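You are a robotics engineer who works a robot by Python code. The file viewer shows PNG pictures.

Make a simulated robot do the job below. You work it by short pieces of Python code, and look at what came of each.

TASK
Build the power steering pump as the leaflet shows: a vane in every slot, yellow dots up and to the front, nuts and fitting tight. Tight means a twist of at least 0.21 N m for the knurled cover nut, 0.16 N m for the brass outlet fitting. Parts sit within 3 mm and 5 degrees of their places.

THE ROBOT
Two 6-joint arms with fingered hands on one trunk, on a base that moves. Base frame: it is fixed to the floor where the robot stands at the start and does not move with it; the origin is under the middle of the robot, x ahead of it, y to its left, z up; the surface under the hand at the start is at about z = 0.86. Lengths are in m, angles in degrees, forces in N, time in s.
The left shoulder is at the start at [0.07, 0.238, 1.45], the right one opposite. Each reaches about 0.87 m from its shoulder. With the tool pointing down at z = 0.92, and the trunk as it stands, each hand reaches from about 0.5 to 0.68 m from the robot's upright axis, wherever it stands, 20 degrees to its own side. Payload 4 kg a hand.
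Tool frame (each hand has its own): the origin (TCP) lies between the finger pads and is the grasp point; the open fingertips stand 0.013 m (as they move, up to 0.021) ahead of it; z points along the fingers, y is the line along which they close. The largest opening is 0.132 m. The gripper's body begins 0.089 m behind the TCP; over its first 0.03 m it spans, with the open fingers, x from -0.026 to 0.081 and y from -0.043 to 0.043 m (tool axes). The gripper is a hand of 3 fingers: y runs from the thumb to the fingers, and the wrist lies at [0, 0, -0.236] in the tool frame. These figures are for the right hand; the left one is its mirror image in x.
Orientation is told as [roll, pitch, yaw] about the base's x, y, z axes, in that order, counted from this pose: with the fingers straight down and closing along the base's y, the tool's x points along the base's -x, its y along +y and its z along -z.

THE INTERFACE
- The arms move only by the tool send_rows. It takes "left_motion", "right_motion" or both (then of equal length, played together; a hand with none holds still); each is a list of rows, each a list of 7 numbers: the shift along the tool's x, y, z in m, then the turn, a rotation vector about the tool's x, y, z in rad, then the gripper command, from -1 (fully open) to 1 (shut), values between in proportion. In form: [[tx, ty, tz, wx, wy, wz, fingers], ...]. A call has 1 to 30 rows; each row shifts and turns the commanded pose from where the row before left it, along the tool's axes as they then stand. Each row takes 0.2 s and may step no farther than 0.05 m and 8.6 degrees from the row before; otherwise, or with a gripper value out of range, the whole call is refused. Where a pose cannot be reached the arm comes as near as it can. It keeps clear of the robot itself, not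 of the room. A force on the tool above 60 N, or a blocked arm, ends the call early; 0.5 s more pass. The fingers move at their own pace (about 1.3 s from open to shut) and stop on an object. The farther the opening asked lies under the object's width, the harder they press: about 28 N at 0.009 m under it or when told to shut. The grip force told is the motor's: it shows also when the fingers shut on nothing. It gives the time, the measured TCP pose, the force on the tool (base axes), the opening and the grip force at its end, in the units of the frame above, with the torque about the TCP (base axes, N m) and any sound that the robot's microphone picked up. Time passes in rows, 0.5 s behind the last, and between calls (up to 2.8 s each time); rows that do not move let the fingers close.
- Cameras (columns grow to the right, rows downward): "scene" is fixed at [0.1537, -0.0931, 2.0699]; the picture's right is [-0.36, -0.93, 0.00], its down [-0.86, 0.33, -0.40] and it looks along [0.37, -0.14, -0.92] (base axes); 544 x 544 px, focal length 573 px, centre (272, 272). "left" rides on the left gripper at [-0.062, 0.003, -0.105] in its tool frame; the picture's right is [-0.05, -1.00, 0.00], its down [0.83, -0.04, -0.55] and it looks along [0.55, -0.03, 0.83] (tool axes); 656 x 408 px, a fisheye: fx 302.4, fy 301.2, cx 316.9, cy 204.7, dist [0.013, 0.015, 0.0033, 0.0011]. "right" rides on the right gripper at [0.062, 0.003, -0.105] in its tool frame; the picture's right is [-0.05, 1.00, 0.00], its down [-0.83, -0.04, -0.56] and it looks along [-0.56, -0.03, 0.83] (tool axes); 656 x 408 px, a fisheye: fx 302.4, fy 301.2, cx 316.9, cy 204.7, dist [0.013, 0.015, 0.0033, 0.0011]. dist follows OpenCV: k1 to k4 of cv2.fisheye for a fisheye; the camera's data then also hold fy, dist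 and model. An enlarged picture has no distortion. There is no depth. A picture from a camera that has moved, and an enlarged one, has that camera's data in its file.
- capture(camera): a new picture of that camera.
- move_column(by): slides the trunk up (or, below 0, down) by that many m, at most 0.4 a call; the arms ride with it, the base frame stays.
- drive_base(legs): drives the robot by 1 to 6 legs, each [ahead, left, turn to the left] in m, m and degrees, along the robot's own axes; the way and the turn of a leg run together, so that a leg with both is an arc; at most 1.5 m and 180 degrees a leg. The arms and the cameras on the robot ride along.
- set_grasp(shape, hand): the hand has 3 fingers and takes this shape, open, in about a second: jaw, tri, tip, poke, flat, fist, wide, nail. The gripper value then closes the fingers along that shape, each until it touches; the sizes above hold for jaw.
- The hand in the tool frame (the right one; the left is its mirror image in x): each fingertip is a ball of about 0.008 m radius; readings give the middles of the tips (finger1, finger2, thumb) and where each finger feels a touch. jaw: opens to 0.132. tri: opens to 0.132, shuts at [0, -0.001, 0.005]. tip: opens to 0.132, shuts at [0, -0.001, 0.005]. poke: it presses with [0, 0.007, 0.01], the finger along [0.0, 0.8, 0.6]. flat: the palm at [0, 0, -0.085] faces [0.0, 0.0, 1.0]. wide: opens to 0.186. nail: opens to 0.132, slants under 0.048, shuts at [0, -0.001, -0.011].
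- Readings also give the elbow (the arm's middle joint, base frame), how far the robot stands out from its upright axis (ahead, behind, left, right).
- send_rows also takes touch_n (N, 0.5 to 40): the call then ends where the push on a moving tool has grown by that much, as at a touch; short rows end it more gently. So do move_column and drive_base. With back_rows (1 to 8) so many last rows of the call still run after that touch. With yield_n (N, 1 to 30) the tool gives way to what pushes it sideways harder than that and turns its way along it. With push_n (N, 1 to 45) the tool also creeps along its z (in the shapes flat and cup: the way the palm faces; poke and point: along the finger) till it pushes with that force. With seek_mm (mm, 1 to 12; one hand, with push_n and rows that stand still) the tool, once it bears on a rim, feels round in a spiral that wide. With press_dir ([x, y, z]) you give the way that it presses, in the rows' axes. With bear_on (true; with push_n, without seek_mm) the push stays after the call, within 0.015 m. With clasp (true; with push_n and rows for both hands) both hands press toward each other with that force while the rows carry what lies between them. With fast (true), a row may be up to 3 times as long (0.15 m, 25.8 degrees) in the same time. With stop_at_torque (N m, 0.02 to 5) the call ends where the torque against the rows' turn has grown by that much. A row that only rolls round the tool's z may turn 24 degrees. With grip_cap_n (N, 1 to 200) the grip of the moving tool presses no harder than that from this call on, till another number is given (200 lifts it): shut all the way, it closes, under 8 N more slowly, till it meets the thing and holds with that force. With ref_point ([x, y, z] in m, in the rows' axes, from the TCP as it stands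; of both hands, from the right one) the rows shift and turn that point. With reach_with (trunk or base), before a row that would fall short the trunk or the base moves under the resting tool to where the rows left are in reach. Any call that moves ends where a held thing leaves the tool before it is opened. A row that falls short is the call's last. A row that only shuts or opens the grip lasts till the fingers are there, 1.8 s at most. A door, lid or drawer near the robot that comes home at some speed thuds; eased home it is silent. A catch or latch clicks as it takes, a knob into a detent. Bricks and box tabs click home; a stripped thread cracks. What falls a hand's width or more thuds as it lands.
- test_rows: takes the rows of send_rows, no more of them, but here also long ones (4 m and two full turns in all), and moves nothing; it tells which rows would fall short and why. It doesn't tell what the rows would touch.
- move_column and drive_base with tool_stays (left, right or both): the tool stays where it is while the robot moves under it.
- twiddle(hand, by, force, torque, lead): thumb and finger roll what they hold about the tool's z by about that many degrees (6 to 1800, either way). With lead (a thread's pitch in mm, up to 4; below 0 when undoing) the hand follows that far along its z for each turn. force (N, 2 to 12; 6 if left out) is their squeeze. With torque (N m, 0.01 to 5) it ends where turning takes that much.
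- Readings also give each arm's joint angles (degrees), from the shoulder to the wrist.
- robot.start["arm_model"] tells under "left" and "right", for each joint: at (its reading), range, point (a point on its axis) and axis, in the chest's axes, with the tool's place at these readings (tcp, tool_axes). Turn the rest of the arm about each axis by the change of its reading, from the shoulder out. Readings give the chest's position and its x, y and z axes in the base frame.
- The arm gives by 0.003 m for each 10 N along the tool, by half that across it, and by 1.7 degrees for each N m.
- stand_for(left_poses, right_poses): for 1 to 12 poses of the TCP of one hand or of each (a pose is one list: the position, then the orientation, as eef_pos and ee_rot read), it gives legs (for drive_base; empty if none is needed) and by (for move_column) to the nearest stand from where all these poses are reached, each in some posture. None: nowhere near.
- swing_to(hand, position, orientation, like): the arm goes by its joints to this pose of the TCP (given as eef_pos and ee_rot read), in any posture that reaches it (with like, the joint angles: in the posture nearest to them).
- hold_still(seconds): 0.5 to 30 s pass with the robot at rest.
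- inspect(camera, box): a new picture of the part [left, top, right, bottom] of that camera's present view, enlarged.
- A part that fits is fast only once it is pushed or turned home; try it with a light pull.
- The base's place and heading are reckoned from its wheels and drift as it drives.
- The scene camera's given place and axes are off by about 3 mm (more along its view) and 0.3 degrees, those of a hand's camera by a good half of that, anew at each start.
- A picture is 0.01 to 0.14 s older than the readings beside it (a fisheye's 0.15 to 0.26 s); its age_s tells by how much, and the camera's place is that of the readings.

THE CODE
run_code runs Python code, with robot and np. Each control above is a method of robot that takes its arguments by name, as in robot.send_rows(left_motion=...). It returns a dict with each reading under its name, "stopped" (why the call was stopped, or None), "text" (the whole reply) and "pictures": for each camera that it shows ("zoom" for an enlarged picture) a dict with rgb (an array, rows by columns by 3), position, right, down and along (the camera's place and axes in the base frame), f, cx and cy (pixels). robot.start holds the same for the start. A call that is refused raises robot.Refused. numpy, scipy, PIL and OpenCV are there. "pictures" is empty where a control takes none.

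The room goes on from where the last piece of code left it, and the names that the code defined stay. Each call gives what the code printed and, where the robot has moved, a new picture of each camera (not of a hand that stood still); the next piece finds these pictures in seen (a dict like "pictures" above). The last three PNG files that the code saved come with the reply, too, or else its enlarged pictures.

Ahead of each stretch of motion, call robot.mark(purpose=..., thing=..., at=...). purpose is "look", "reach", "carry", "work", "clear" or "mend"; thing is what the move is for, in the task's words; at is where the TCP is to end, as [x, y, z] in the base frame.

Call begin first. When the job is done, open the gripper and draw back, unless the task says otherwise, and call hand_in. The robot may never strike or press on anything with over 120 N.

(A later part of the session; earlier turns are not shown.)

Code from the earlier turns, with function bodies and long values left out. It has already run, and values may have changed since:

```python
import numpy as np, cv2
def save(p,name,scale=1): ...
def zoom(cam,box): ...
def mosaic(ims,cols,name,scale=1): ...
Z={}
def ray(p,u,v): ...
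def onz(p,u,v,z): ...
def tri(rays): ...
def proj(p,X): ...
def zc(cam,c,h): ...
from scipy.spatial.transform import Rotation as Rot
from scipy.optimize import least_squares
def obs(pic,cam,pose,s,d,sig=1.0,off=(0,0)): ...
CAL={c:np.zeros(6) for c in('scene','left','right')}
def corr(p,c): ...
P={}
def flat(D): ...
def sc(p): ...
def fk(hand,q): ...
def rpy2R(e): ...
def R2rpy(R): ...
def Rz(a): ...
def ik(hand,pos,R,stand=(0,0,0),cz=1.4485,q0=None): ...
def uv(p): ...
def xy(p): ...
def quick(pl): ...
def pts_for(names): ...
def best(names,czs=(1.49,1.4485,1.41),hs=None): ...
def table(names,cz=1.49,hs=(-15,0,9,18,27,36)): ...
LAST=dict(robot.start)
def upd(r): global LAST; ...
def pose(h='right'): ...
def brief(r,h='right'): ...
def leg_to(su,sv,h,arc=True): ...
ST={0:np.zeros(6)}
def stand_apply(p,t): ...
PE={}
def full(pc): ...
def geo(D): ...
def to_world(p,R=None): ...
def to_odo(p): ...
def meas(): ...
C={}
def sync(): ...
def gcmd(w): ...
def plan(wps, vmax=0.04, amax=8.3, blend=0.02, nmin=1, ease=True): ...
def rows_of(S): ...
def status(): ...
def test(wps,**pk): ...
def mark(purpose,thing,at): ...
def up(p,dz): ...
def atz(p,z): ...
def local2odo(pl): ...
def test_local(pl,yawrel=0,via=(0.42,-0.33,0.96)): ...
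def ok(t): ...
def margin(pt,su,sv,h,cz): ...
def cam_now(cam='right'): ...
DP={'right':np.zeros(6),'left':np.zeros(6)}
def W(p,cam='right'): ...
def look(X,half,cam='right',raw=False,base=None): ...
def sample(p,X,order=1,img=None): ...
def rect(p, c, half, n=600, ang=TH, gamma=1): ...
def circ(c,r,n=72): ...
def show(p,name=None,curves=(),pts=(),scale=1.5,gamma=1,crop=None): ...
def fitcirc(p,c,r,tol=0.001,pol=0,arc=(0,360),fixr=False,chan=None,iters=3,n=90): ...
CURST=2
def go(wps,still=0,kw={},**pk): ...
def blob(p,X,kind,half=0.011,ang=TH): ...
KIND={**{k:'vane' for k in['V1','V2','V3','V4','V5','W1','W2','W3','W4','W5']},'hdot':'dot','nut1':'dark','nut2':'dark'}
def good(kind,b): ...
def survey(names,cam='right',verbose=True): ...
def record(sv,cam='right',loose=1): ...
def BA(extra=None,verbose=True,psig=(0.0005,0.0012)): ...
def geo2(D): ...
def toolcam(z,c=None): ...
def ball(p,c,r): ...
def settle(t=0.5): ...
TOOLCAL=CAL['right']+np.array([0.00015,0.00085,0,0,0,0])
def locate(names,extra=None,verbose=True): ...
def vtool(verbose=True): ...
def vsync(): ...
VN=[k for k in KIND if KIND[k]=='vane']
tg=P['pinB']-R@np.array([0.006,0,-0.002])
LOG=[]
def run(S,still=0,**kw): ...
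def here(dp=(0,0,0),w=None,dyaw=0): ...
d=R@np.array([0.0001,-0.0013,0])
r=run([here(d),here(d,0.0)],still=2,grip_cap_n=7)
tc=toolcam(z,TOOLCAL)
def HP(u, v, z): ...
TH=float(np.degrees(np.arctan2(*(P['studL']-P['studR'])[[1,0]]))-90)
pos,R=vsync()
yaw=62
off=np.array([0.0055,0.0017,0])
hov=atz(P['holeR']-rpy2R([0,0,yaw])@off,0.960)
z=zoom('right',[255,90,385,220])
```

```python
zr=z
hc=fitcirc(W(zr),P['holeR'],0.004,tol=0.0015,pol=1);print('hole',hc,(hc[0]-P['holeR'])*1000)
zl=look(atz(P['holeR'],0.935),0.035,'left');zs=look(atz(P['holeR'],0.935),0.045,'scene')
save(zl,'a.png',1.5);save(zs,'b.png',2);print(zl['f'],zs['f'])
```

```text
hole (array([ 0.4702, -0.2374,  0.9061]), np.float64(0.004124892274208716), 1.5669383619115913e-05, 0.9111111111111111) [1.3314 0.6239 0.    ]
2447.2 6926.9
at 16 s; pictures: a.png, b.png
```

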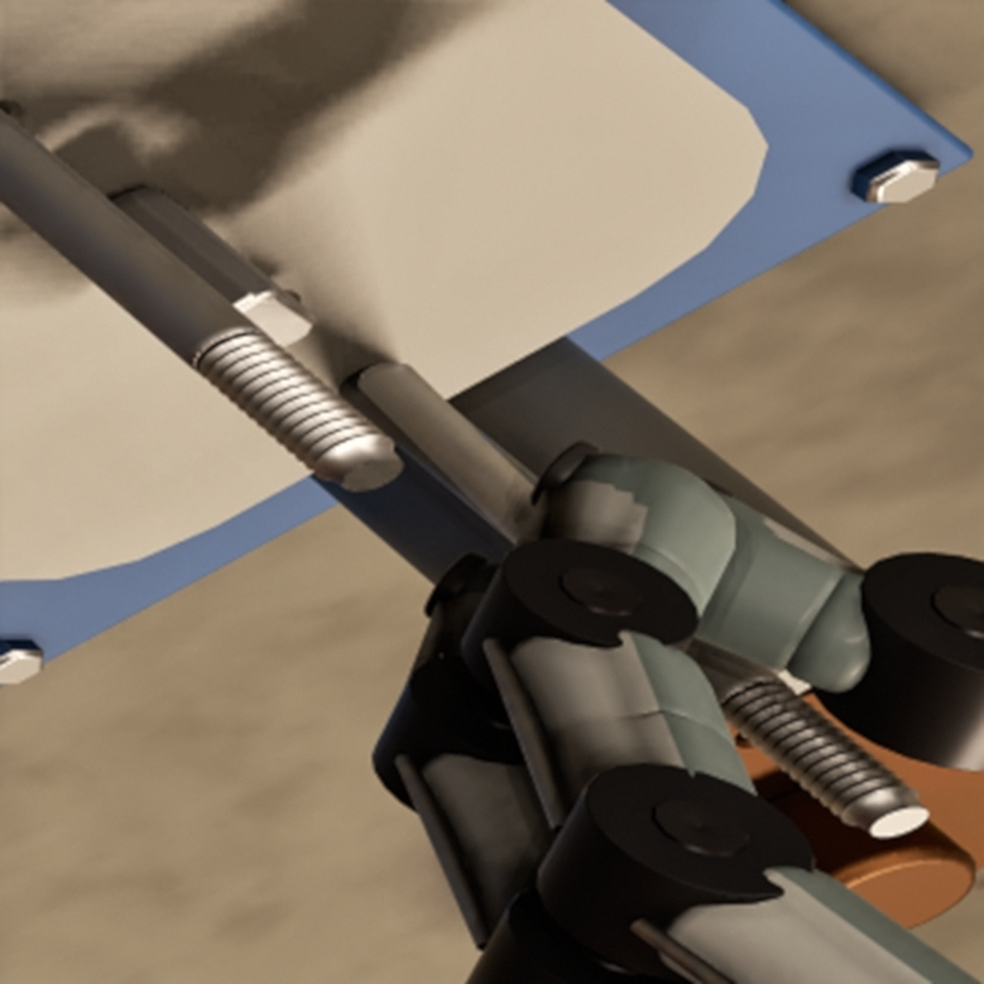

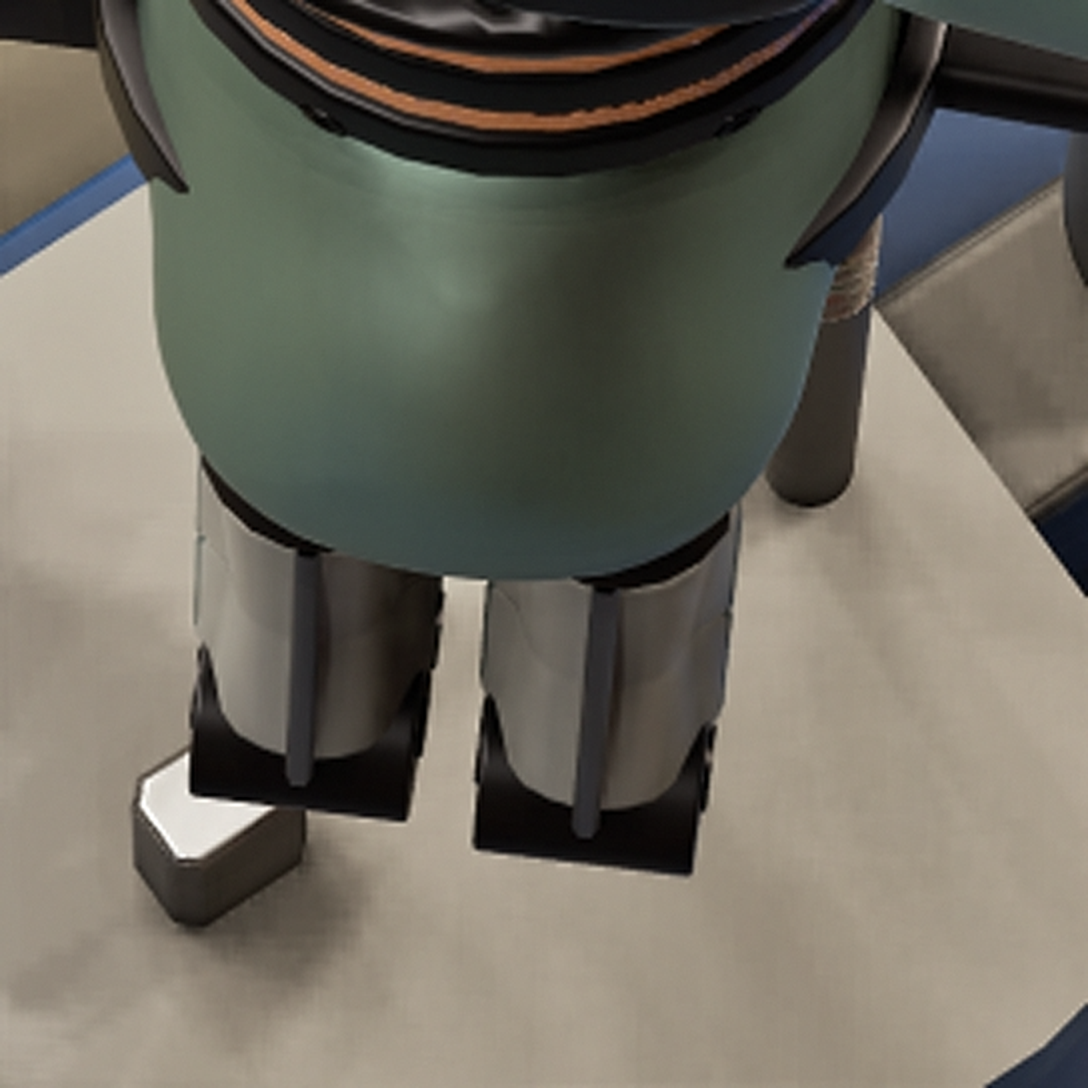

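```python
CIRC={'holeL':(0.00412,1),'holeR':(0.00412,1)}
for k in CIRC: KIND[k]='circ'
def survey(names,cam='right',verbose=True):
    b=cam_now(cam);out={};pw=W(b,cam)
    for n in names:
        q=proj(pw,P[n])
        if not(15<q[0]<b['rgb'].shape[1]-15 and 15<q[1]<b['rgb'].shape[0]-15): continue
        z=look(P[n],0.014 if KIND[n]!='circ' else max(0.014,CIRC[n][0]+.005),cam,raw=True,base=b);p=W(z,cam)
        if KIND[n]=='circ':
            try: c,r_,e,fr=fitcirc(p,P[n],CIRC[n][0],tol=0.002,pol=CIRC[n][1],iters=4)
            except Exception: continue
            bl=(c,np.array([r_,fr/1000]),0);g=fr>0.6 and abs(r_-CIRC[n][0])<0.00015+0.01*r_
        else:
            bl=blob(p,P[n],KIND[n]);g=good(KIND[n],bl)
        if verbose and bl: print('  ',n,'off',((bl[0]-P[n])*1000).round(2)[:2],'dims',(bl[1]*1000).round(2),'ang %.1f'%bl[2],'' if g else 'REJ')
        if g: out[n]=(z,proj(p,bl[0]))
    return out
DP['right']=np.zeros(6)
zv=look(P['valve'],0.024,raw=True)
for r0,pol in((0.0095,0),(0.0165,0)): print(fitcirc(W(zv),P['valve'],r0,tol=0.001,pol=pol))
sv=locate(VN+['hdot','holeR','holeL'],extra={'studR':(zr,np.array([60,643])/2)})
pos,R=vtool()
pr=W(zr)
# left camera: shift from the two stud tops
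dl=np.mean([np.array(q)/1.5-proj(zl,P[n]) for n,q in dict(studR=(900,821),studL=(373,475)).items()],0);print('left shift px',dl,[np.array(q)/1.5-proj(zl,P[n]) for n,q in dict(studR=(900,821),studL=(373,475)).items()])
X,e=tri([ray(pr,569/2,556/2),ray(zl,*(np.array([384,377])/1.5-dl))]);print('bottom shoulder',X,e,'in tool',R.T@(X-pos)*1000)
o,d=ray(pr,630/2,900/2);T=onz(pr,630/2,900/2,pos[2]+0.0019);print('top in tool',R.T@(T-pos)*1000,'len',np.linalg.norm(T-X))
print('radius bottom',55/2/pr['f']*((X-pr['position'])@pr['along']),'top',72/2/pr['f']*((T-pr['position'])@pr['along']))
show(W(zv),'a.png',[circ(P['valve'],0.0095)]);
```

```text
(array([ 0.4872, -0.3133,  0.9318]), np.float64(0.008903482476154245), 7.839251096097496e-05, 0.5444444444444444)
(array([ 0.4881, -0.3131,  0.9318]), np.float64(0.016798251978040458), 1.2517841354489634e-05, 1.0)
   locate ['V2', 'V3', 'V4', 'V5', 'W1', 'W2', 'W3', 'W4', 'W5', 'hdot', 'holeR', 'studR'] DP [ 0.75 -0.51 -1.13  1.43  1.16 -0.45] res 2.3
   vision tool [ 0.4727 -0.2351  0.9585] [ 0.1   0.02 61.66] vis-cmd mm [-0.26 -1.1  -1.47]
left shift px [1.5669 1.4929] [array([1.098 , 0.9342]), array([2.0359, 2.0516])]
bottom shoulder [ 0.4723 -0.2392  0.9191] [0.00012441899535788344, 0.00012441899535785216] in tool [ 3.7957 -1.7241 39.4321]
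top in tool [ 5.3159  1.3852 -1.8955] len 0.041472247774072206
radius bottom 0.0029348433380068013 top 0.0029566659181977594
at 16 s; pictures: a.png
```

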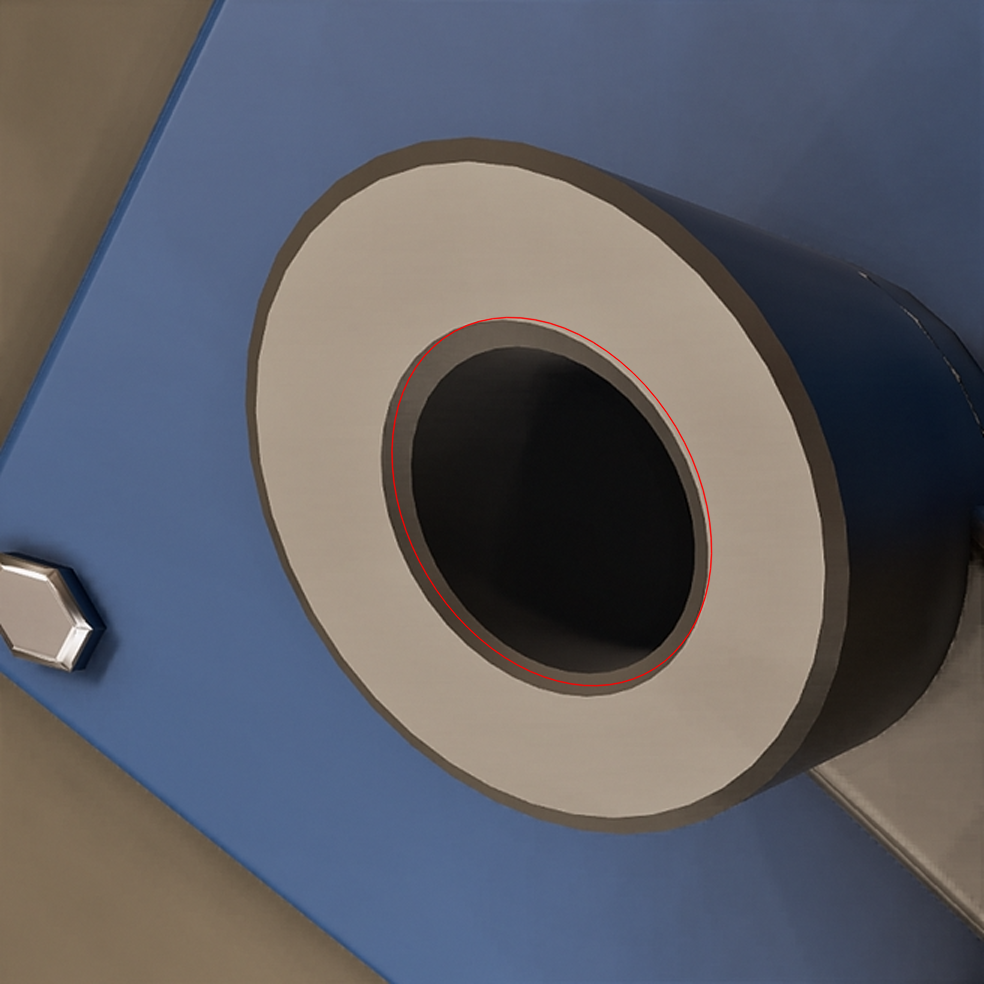

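```python
CIRC['valve']=(0.0168,-1);KIND['valve']='circ'
sv=locate(VN+['hdot','holeR','holeL','valve'],extra={'studR':(zr,np.array([60,643])/2)})
ps=record(sv);s,SD=BA(geo2);DP['right']=PE[ps]
# general orientation: state = x y z yaw w tx ty
C['tilt']=np.zeros(2)
def Rof(yaw,tilt=(0,0)): return Rot.from_rotvec(np.radians([tilt[0],tilt[1],0])).as_matrix()@rpy2R([0,0,yaw])
def split(R,yaw0):
    z=R[:,2];ax=np.cross([0,0,-1],z);s_=np.linalg.norm(ax);t=ax/max(s_,1e-12)*np.degrees(np.arcsin(s_))
    y=R2rpy(Rot.from_rotvec(np.radians(t)).as_matrix().T@R)[2]
    return yaw0+(y-yaw0+180)%360-180,t[:2]
def state(): return np.r_[C['p'],C['yaw'],C['w'],C['tilt']]
def here(dp=(0,0,0),w=None,dyaw=0):
    s=state();s[:3]+=dp;s[3]+=dyaw
    if w is not None: s[4]=w
    return s
def plan(wps,vmax=0.04,amax=8.2,blend=0.02,nmin=1,ease=True):
    pts=[state()]
    for wp in wps:
        p,y,w,t=(list(wp)+[None]*3)[:4];l=pts[-1]
        pts.append(np.r_[p,l[3] if y is None else y,l[4] if w is None else w,l[5:] if t is None else t])
    dense=[pts[0]]
    for i in range(1,len(pts)):
        if i<len(pts)-1:
            a,b,c=pts[i-1],pts[i],pts[i+1]
            fa=min(.5,blend/max(np.linalg.norm((b-a)[:3]),1e-9));fc=min(.5,blend/max(np.linalg.norm((c-b)[:3]),1e-9))
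            A=b+(a-b)*fa;Cc=b+(c-b)*fc
            for t in np.linspace(0,1,12): dense.append((1-t)**2*A+2*t*(1-t)*b+t*t*Cc)
        else: dense.append(pts[i])
    D=np.array(dense);d=np.diff(D,axis=0)
    cost=np.maximum.reduce([np.linalg.norm(d[:,:3],axis=1)/vmax,np.linalg.norm(d[:,[3,5,6]],axis=1)/amax,np.abs(d[:,4])/0.02,np.full(len(d),1e-6)])
    s=np.r_[0,np.cumsum(cost)];L=s[-1]
    n=max(nmin,int(np.ceil(L+(0.9 if ease and L>1.5 else 0))))
    wts=np.ones(n)
    if ease and n>2: wts[0]=.6;wts[-1]=.5
    ss=np.cumsum(wts)/wts.sum()*L
    return np.stack([np.interp(ss,s,D[:,k]) for k in range(7)],1)
def rows_of(S):
    p=C['p'];R=Rof(C['yaw'],C['tilt']);rows=[]
    for s in S:
        s=np.r_[s,0,0][:7];R2=Rof(s[3],s[5:7]);rv=Rot.from_matrix(R.T@R2).as_rotvec();rv[np.abs(rv)<1e-9]=0;t=R.T@(s[:3]-p);t[np.abs(t)<1e-9]=0
        rows.append([*map(float,t),*map(float,rv),gcmd(s[4])]);p=s[:3];R=R2
    return rows
def setC(pos,R):
    C['p']=np.array(pos);C['yaw'],C['tilt']=split(R,C['yaw'])
def sync(): setC(*to_world(*pose()))
def vsync():
    pos,R=vtool();setC(pos,R);return pos,R
def status():
    p,R=to_world(*pose());y,t=split(R,C['yaw']);print('   world',p,'yaw %.2f'%y,'tilt',t.round(2),'| meas-cmd mm',((p-C['p'])*1000).round(2),'dyaw %.2f'%(y-C['yaw']),'dtilt',(t-C['tilt']).round(2))
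def run(S,still=0,**kw):
    S=np.array(list(S)+[S[-1]]*still)
    for k in range(0,len(S),30):
        part=S[k:k+30];rows=rows_of(part);before=dict(LAST)
        r=upd(robot.send_rows(right_motion=rows,**kw))
        LOG.append(dict(rows=rows,before=before,after=dict(LAST),kw=kw,stopped=r['stopped']))
        C['p']=part[-1][:3].copy();C['yaw']=part[-1][3];C['w']=part[-1][4];C['tilt']=part[-1][5:7].copy()
        brief(r)
        if 'right_mean force' in r: print('    meanF',r['right_mean force'])
        if r['stopped'] or 'out of reach' in r['text']: status();sync();return r
    status();return r
def align(a,b):
    a=a/np.linalg.norm(a);b=np.array(b,float);b/=np.linalg.norm(b);ax=np.cross(a,b);s=np.linalg.norm(ax)
    return Rot.from_rotvec(ax/max(s,1e-12)*np.arctan2(s,a@b)).as_matrix()
def pin_in_tool(z,bot,top,L=0.0415,ztop=-0.0019,s=2):
    tc=toolcam(z,TOOLCAL);T=onz(tc,top[0]/s,top[1]/s,ztop);o,d=ray(tc,bot[0]/s,bot[1]/s)
    b=d@(o-T);t=-b+np.sqrt(b*b-((o-T)@(o-T)-L*L));return T,o+t*d
T,B=pin_in_tool(zr,(569,556),(630,900));print(T*1000,B*1000)
pos,R=vsync()
R2=align(R@(B-T),[0,0,-1])@R;y2,t2=split(R2,C['yaw'])
tg=up(P['holeR'],0.004)-R2@B;print(tg,y2,t2)
go([(up(tg,0.004),y2,None,t2),(tg,)],vmax=0.006,amax=3,still=2)
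zr=zoom('right',[265,95,365,195]);save(zr,'a.png',2)
```

```text
locate ['V2', 'V3', 'V4', 'V5', 'W1', 'W2', 'W3', 'W4', 'W5', 'hdot', 'holeR', 'valve', 'studR'] DP [ 0.79 -0.56 -1.06  1.88  1.46  0.37] res 2.8
scene [ 1.88  0.04  0.01 -2.01  4.23 -1.13] sd [2.01 2.03 1.78 1.7  1.66 1.59]
left [-1.16 -0.19  0.33  0.52 -0.28  1.51] sd [0.86 0.94 1.03 1.75 1.52 1.64]
right [ 0.51  0.05 -0.49 -2.85  2.08 -0.06] sd [0.68 0.8  0.96 1.11 1.3  1.53]
l0 [-0.2  -0.03  0.04  0.12 -0.06  0.35]
p11 [ 0.09  0.02  0.37 -0.83 -0.63 -0.26]
p12 [ 0.15  0.01 -0.34  0.53  0.64 -0.2 ]
r0 [-0.15  0.05 -0.02 -0.32  0.18  0.29]
r1 [-0.65 -0.03 -0.3  -0.32  1.08  0.56]
r2 [ 4.08 -1.52  0.22  1.05  0.55  0.71]
stand 1 [ 2.78  3.98  0.01  0.06  0.03 10.19]
stand 2 [ 0.95  6.15 -0.   -0.24 -0.08 11.87]
s 0.64 []; r0 0.72 []; l0 0.56 []; r1 0.73 []; r2 0.73 []; p11 0.28 []; p12 0.55 []; 
[ 5.3184  1.3853 -1.9   ] [ 3.7161 -1.829  39.4443]
   vision tool [ 0.4727 -0.2343  0.9583] [ 0.1  -0.   61.65] vis-cmd mm [-0.25 -0.31 -1.71]
[ 0.4725 -0.2332  0.9494] 61.65009695019921 [0.1606 4.9621]
t 18.6 stop: None | pos [0.4709, -0.2398, 0.9516] rot [4.5, 2.0, 61.4] F [0.1, 0.8, 0.5] T [0.04, -0.04, 0.01] w 0.0002 gf 6.5 q [-13.6, 45.3, 0.0, 95.7, 48.2, -83.5, -106.7]
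    right_touch: [[0.0081, 0.0029, 0.0037], -, [0.0033, -0.0014, 0.0043]]
    right joints allow a turn about the tool's z of: [280.0, -60.0]
    meanF [-0.23, 0.05, 0.01]
   world [ 0.4723 -0.2334  0.9516] yaw 62.00 tilt [0.33 4.91] | meas-cmd mm [-0.22 -0.14  2.23] dyaw 0.35 dtilt [ 0.17 -0.06]
at 19 s; pictures: scene, right, a.png
```

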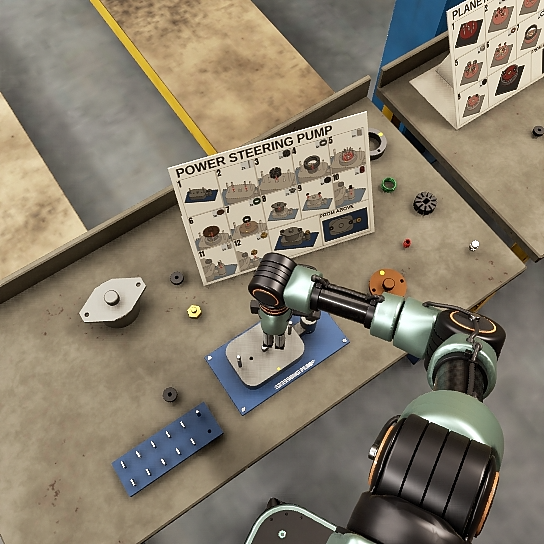

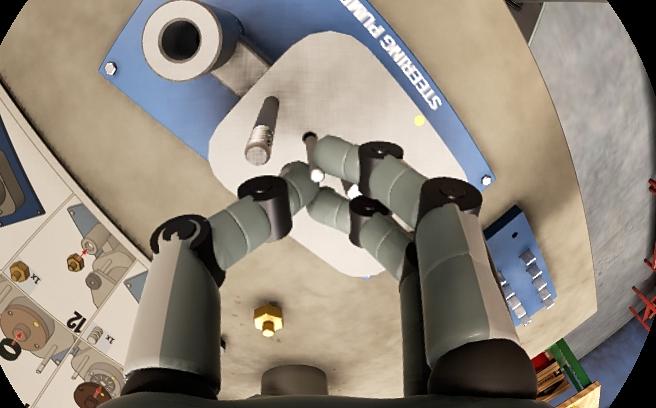

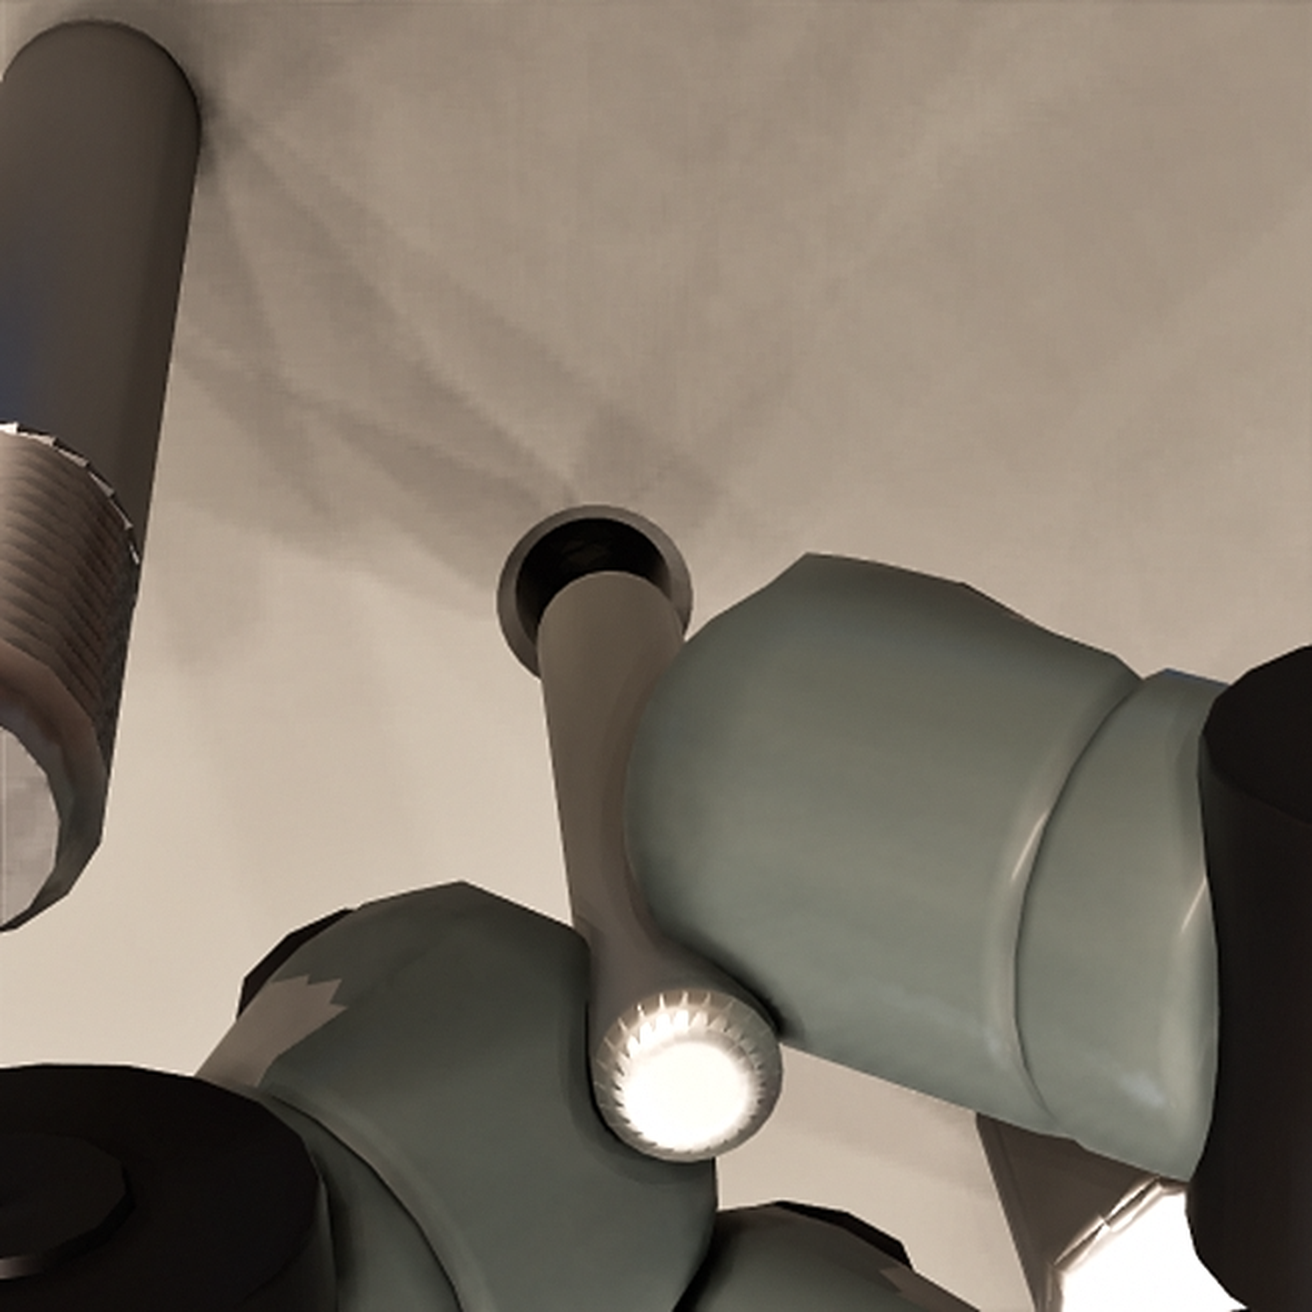

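```python
sv=locate(VN+['hdot','holeR','valve']);pos,R=vsync()
T,B=pin_in_tool(zr,(610,639),(688,1093));print(T*1000,B*1000)
e=pos+R@B-P['holeR'];print('bottom rel hole',e*1000,'top',(pos+R@T-P['holeR'])*1000)
if np.linalg.norm(e[:2])<0.001:
    p1=C['p']-np.array([e[0],e[1],0.003])
    mark('work','pin',up(p1,-0.02))
    r=go([(p1,),(up(p1,-0.022),)],vmax=0.003,blend=.001,kw=dict(touch_n=3.5),ease=False)
    r=settle()
    sv=locate(VN+['hdot','valve']);pos,R=vtool();print('bottom rel hole',(pos+R@B-P['holeR'])*1000)
    zr=zoom('right',[265,95,365,195]);save(zr,'a.png',2)
```

```text
locate ['V3', 'V4', 'V5', 'W1', 'W2', 'W3', 'W4', 'W5', 'hdot', 'valve'] DP [-1.62  0.08 -0.09 -1.53  0.64  1.03] res 1.2
   vision tool [ 0.4721 -0.2332  0.9508] [ 4.51  2.07 62.07] vis-cmd mm [-0.39  0.02  1.42]
[ 5.1868  1.3247 -1.9   ] [ 3.8324 -1.8367 39.4572]
bottom rel hole [-0.408   0.0057  5.4027] top [-0.2515  0.0841 46.9023]
t 20.8 stop: stopped in row 9 (right hand): the force on the tool changed by as much as was asked; the commanded pose now lies on the row's line, as far along as the tool got | pos [0.4719, -0.2388, 0.9335] rot [4.7, 2.0, 61.3] F [-0.5, -0.4, 0.8] T [0.03, -0.01, 0.02] w 0.0003 gf 7.0 q [-12.3, 42.4, 0.0, 92.3, 45.6, -82.7, -109.2]
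    right_touch: [[0.0078, 0.0033, 0.0039], -, [0.0034, -0.0014, 0.0042]]
    right joints allow a turn about the tool's z of: [280.0, -60.0]
    stopped in row 9 (right hand): the force on the tool changed by as much as was asked; the commanded pose now lies on the row's line, as far along as the tool got
   world [ 0.4733 -0.2324  0.9335] yaw 61.90 tilt [0.43 5.08] | meas-cmd mm [0.75 0.85 7.71] dyaw -0.10 dtilt [0.14 0.13]
t 21.3 stop: None | pos [0.4716, -0.2388, 0.9338] rot [4.6, 2.0, 61.3] F [0.3, 0.1, -0.6] T [-0.03, 0.01, 0.05] w 0.0003 gf 6.8 q [-12.3, 42.4, 0.0, 92.4, 45.6, -82.7, -109.2]
    right_touch: [[0.0085, 0.0025, 0.0047], -, [0.003, -0.0018, 0.0037]]
   tips [[0.0122, 0.0072, 0.004], [-0.0111, 0.0042, 0.0036], [0.0003, -0.0059, 0.0029]]
   world [ 0.473  -0.2324  0.9338] yaw 61.90 tilt [0.39 4.99] | meas-cmd mm [-0.3 -0.   0.3] dyaw 0.00 dtilt [-0.05 -0.09]
   locate ['V2', 'V3', 'V4', 'V5', 'W1', 'W2', 'W3', 'W4', 'W5', 'hdot', 'valve'] DP [ 0.04  0.4  -0.9  -0.44 -1.27  1.04] res 0.9
   vision tool [ 0.4722 -0.2328  0.9329] [ 4.52  2.   62.08] vis-cmd mm [-1.15 -0.42 -0.65]
bottom rel hole [ -0.375    0.4741 -12.5471]
at 21 s; pictures: scene, right, a.png
```

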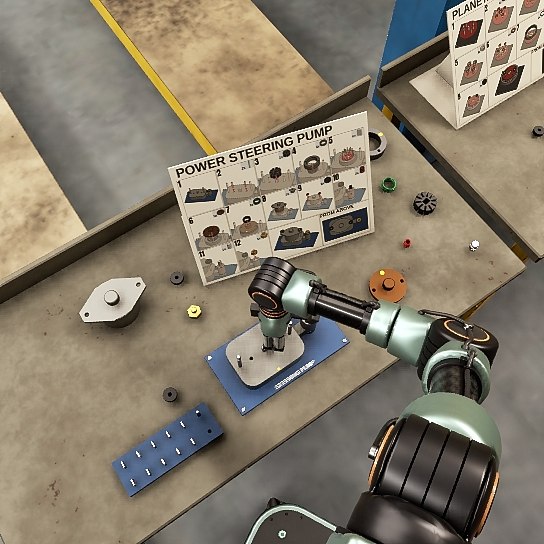

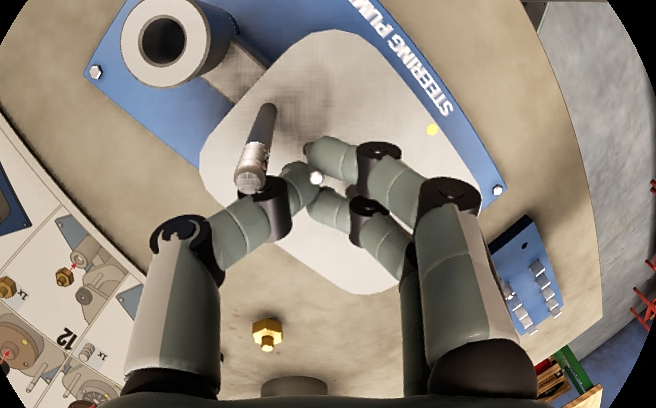

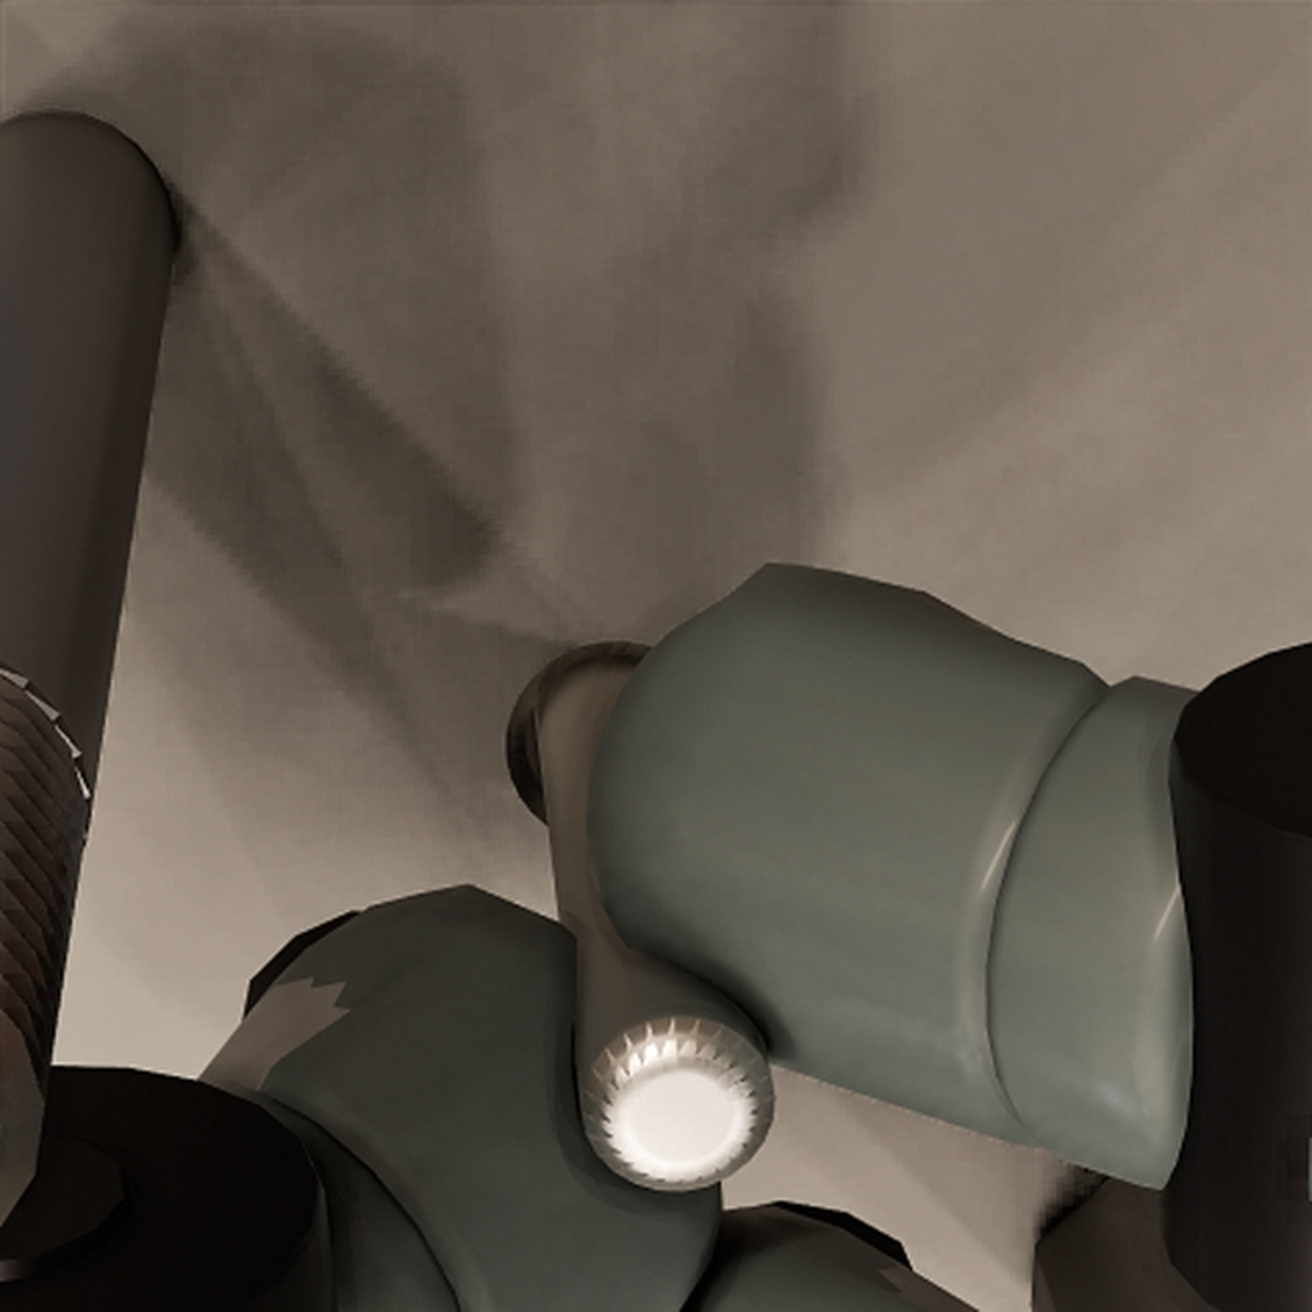

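```python
vsync()
mark('clear','pin',up(C['p'],0.045))
run([here(w=0.011)])
yaw=-35;GP=np.array([0.0056,0.0012,-0.002])
tg=P['pinA']-Rof(yaw)@GP
mark('reach','pin',tg)
go([(up(C['p'],0.066),None,None),(HP(-30,90,0.995),0,None,(0,0)),(up(tg,0.06),yaw,None),(up(tg,0.022),)],still=2,vmax=0.035)
sv=locate(VN+['hdot','holeL','valve']);pos,R=vsync();print('pin in tool',R.T@(P['pinA']-pos)*1000)
show(look(atz(P['holeR'],0.92),0.03,'scene'),'a.png',[circ(atz(P['holeR'],0.9361),0.002)]);
```

```text
vision tool [ 0.4722 -0.2328  0.9329] [ 4.52  2.   62.08] vis-cmd mm [-1.15 -0.42 -0.65]
t 22.8 stop: None | pos [0.4718, -0.2391, 0.9339] rot [4.6, 2.0, 61.3] F [-0.4, -1.2, -0.2] T [0.02, 0.01, 0.0] w 0.0105 gf 0.1 q [-12.3, 42.4, 0.0, 92.4, 45.6, -82.7, -109.2]
    right_touch: [-, [-0.0154, 0.0179, 0.0098], -]
    right joints allow a turn about the tool's z of: [280.0, -60.0]
    meanF [0.12, -0.1, 0.05]
   world [ 0.4732 -0.2327  0.9339] yaw 61.90 tilt [0.39 4.99] | meas-cmd mm [1.05 0.12 1.05] dyaw -0.10 dtilt [0.03 0.07]
t 27.2 stop: None | pos [0.3963, -0.0417, 0.9267] rot [0.1, -0.1, -35.8] F [0.2, 0.4, 0.4] T [0.01, 0.03, 0.03] w 0.01 gf 0.1 q [-0.6, 2.6, 0.0, 95.5, 2.4, -94.7, -12.9]
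    right joints allow a turn about the tool's z of: [180.0, -160.0]
    meanF [0.33, -0.02, -0.3]
   world [ 0.3954 -0.0362  0.9267] yaw -35.12 tilt [ 0.01 -0.14] | meas-cmd mm [ 1.65 -0.7   0.08] dyaw -0.12 dtilt [ 0.01 -0.14]
   locate ['V1', 'V2', 'W1', 'holeL'] DP [ 0.38 -0.91 -0.39  0.11  0.64 -1.14] res 1.3
   vision tool [ 0.3937 -0.0341  0.9263] [  0.04  -0.02 -35.05] vis-cmd mm [-0.01  1.44 -0.31]
pin in tool [ 4.7757  0.0093 19.6874]
at 27 s; pictures: scene, right, a.png
```

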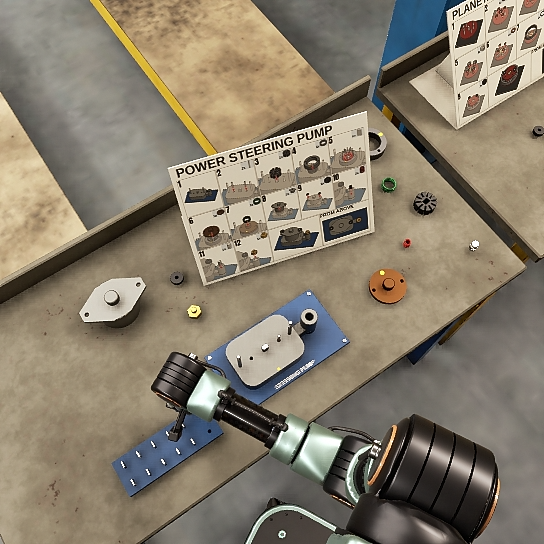

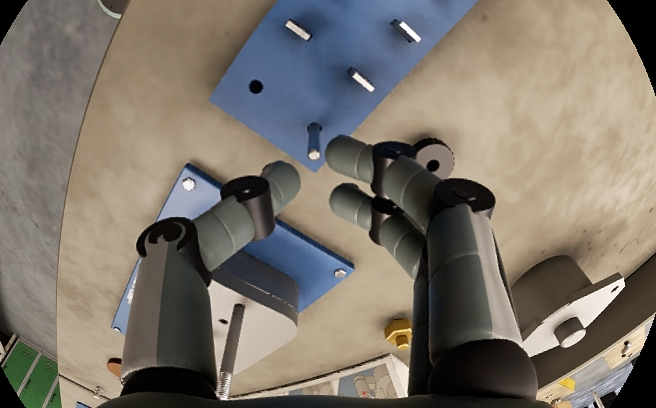

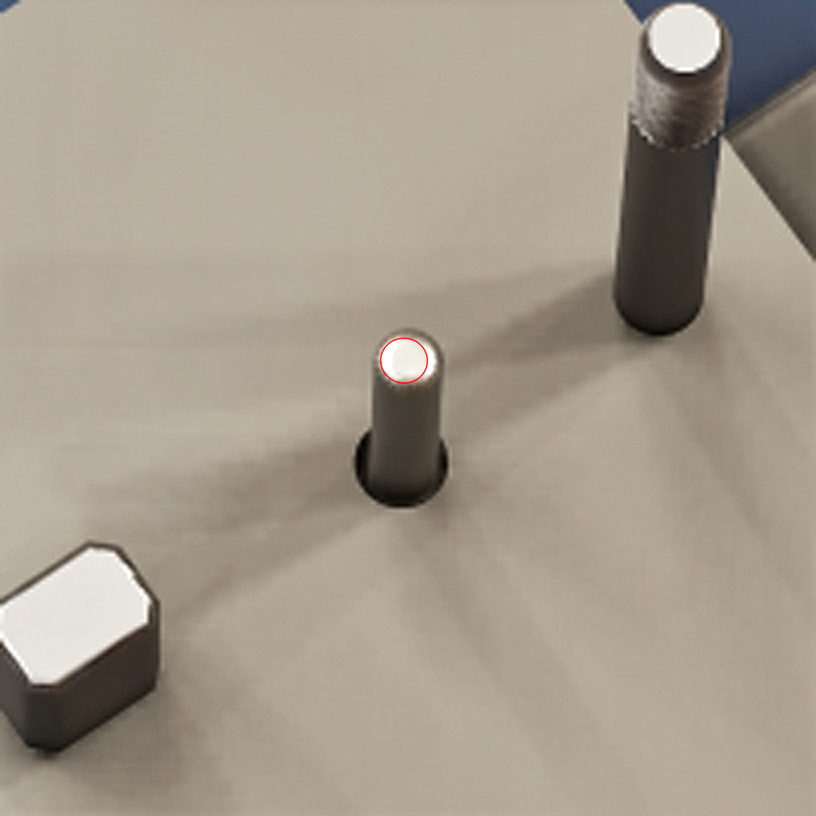

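```python
zr=zoom('right',[265,95,365,195]);pw=W(zr)
print(fitcirc(pw,up(P['pinA'],-0.001),0.003,tol=0.001,arc=(-90,30),fixr=True),P['pinA'])
GP=np.array([0.0056,0.0012,-0.001])
tg=P['pinA']-R@GP
go([(tg,)],vmax=0.012,still=2)
sv=locate(VN+['hdot','holeL','valve']);pos,R=vsync();print('pin in tool',R.T@(P['pinA']-pos)*1000)
z=zoom('right',[260,100,380,220]);tc=toolcam(z,TOOLCAL)
show(tc,'a.png',[ball(tc,c,.008) for c in LAST['right_fingertips']]+[circ(GP,.002)],scale=1.5);
```

```text
(array([ 0.3889, -0.0314,  0.9056]), 0.003, 7.244692911901468e-05, 0.6888888888888889) [ 0.3898 -0.0313  0.9066]
t 28.3 stop: None | pos [0.3966, -0.0423, 0.9063] rot [0.0, -0.1, -35.8] F [0.5, -0.5, -0.4] T [0.01, 0.0, 0.02] w 0.01 gf 0.0 q [-0.5, 2.6, 0.0, 91.6, 2.4, -90.9, -13.1]
    right joints allow a turn about the tool's z of: [180.0, -150.0]
    meanF [0.49, 0.14, -0.33]
   world [ 0.3957 -0.0368  0.9063] yaw -35.12 tilt [-0.07 -0.09] | meas-cmd mm [ 1.96 -1.3   0.68] dyaw -0.07 dtilt [-0.09 -0.05]
   locate ['V1', 'V2', 'W1'] DP [ 0.21 -0.33  1.45 -0.13  0.01 -0.03] res 0.7
   vision tool [ 0.3949 -0.0367  0.9048] [ -0.    -0.15 -35.12] vis-cmd mm [ 1.22 -1.19 -0.77]
pin in tool [ 7.2769  1.4655 -1.7878]
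at 28 s; pictures: scene, right, a.png
```

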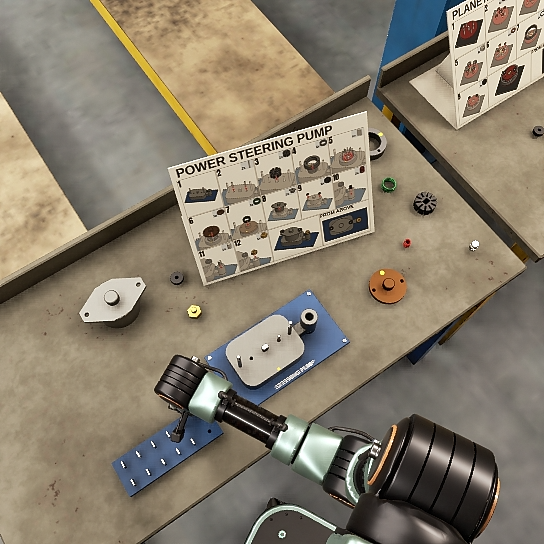

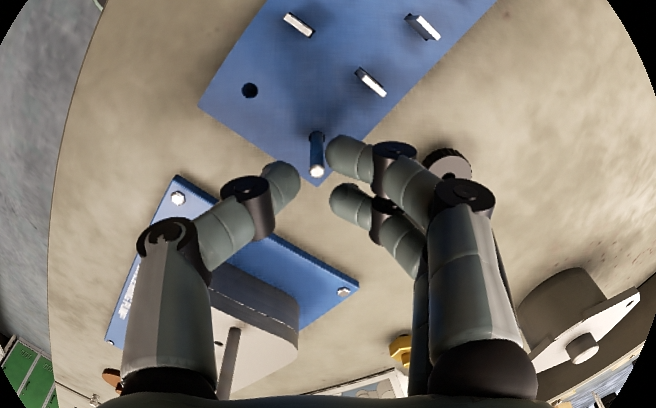

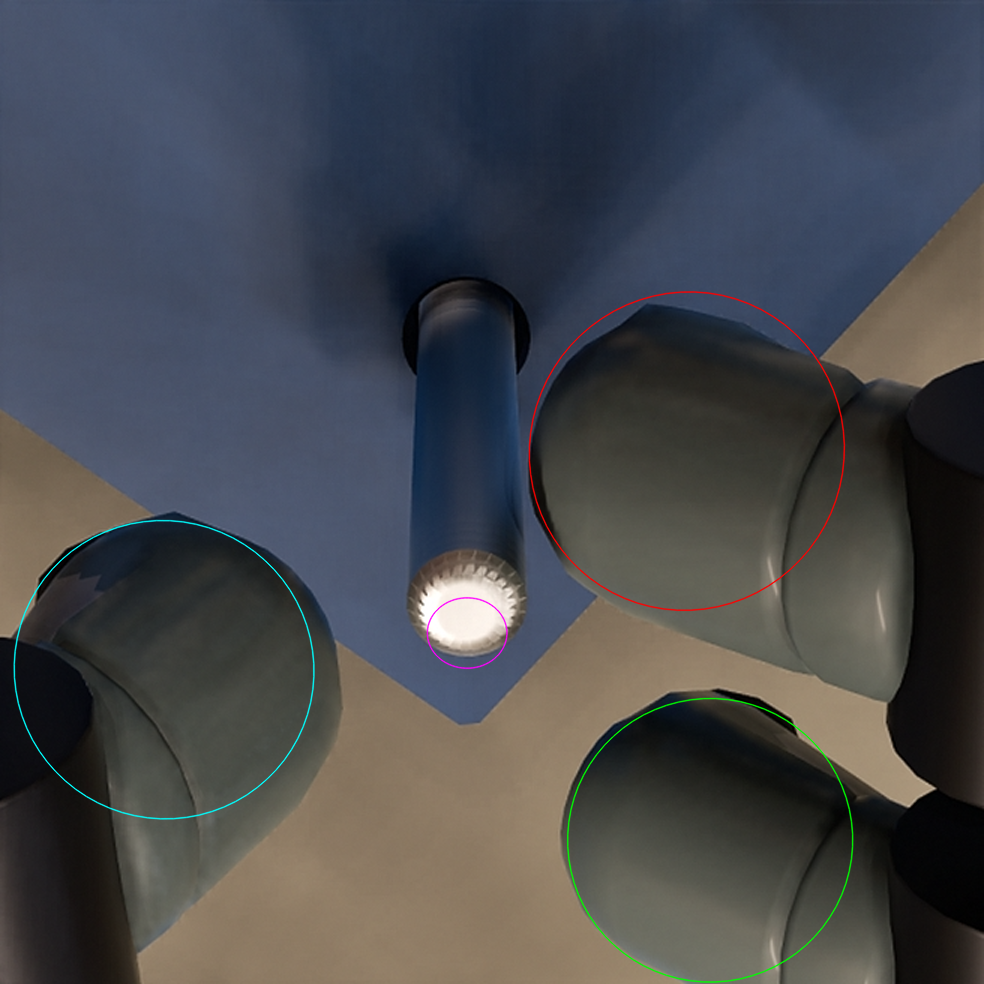

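```python
SIGM={'vane':0.00018,'dot':0.00008,'dark':0.0001,'circ':0.00008}
def locate(names,extra=None,verbose=True,prior=(0.0006,0.0012)):
    DP['right']=np.zeros(6)
    sv=survey(names,verbose=False)
    if extra: sv.update(extra)
    def f(x):
        o=[x/np.array([prior[0]]*3+[prior[1]]*3)]
        for n,(z,q) in sv.items():
            p=stand_apply(corr(z,CAL['right']+x),ST[CURST]);d=(P[n]-p['position'])@p['along']
            sg=np.hypot(SIGM.get(KIND.get(n),0.00015)/d,0.0004)*z['f']
            e=(proj(p,P[n])-q)/sg;o.append(np.sign(e)*np.sqrt(8*(np.sqrt(1+e*e/4)-1)))
        return np.concatenate(o)
    s=least_squares(f,np.zeros(6),x_scale=.001);DP['right']=s.x
    if verbose: print('   locate',list(sv),'DP',(s.x*1000).round(2),'res',np.abs(s.fun[6:]).max().round(1) if sv else None)
    return sv
sv=locate(VN);pos,R=vsync();pt=R.T@(P['pinA']-pos);print(pt*1000)
d=R@np.array([0.0009,0,0])
r=run([here(d),here(d,0.0)],still=2,grip_cap_n=7)
zt=pt[2]
yaw=-100;off=np.array([0.0045,0.0,0])
hov=atz(P['holeL']-Rof(yaw)@off,0.957)
if 'right_touch' in r:
    mark('carry','pin',up(hov,-0.024))
    go([(up(C['p'],0.05),None,None,(0,0)),(HP(-40,90,0.992),-70,None),(HP(-8,36,0.992),yaw,None),(hov,yaw,None)],still=2,vmax=0.035)
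    zr=zoom('right',[255,90,385,220]);save(zr,'a.png',2)
```

```text
locate ['V1', 'V2', 'W1'] DP [ 0.11 -0.02  0.93 -0.23 -0.08  0.06] res 1.1
   vision tool [ 0.3949 -0.0368  0.9054] [ -0.    -0.16 -35.12] vis-cmd mm [-0.09 -0.07  0.61]
[ 7.2457  1.5725 -1.1818]
t 29.8 stop: None | pos [0.3949, -0.0409, 0.9069] rot [0.0, -0.1, -35.9] F [-0.1, 0.3, 0.3] T [0.03, -0.01, -0.02] w 0.0 gf 7.3 q [-0.7, 2.4, 0.0, 91.7, 2.3, -90.9, -13.1]
    right_touch: [[0.0077, 0.0039, 0.0051], -, [0.0036, -0.0004, 0.0032]]
    right joints allow a turn about the tool's z of: [180.0, -150.0]
    meanF [-0.25, 0.46, 0.18]
   world [ 0.394  -0.0354  0.9069] yaw -35.22 tilt [-0.07 -0.09] | meas-cmd mm [-0.15  0.82  1.45] dyaw -0.10 dtilt [0.02 0.04]
t 33.5 stop: None | pos [0.4523, -0.1802, 0.9583] rot [-0.4, -0.1, -100.5] F [-0.2, 0.2, -0.3] T [-0.01, -0.04, 0.0] w 0.0 gf 7.0 q [-10.4, 33.8, 0.0, 102.3, 33.4, -90.0, 58.4]
    right_touch: [[0.0078, 0.0029, 0.0049], -, [0.0027, -0.0013, 0.0037]]
    right joints allow a turn about the tool's z of: [110.0, -230.0]
    meanF [-0.03, -0.08, -0.07]
   world [ 0.453  -0.174   0.9583] yaw -99.82 tilt [-0.04  0.41] | meas-cmd mm [0.42 0.39 1.29] dyaw 0.18 dtilt [-0.04  0.41]
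at 34 s; pictures: scene, right, a.png
```

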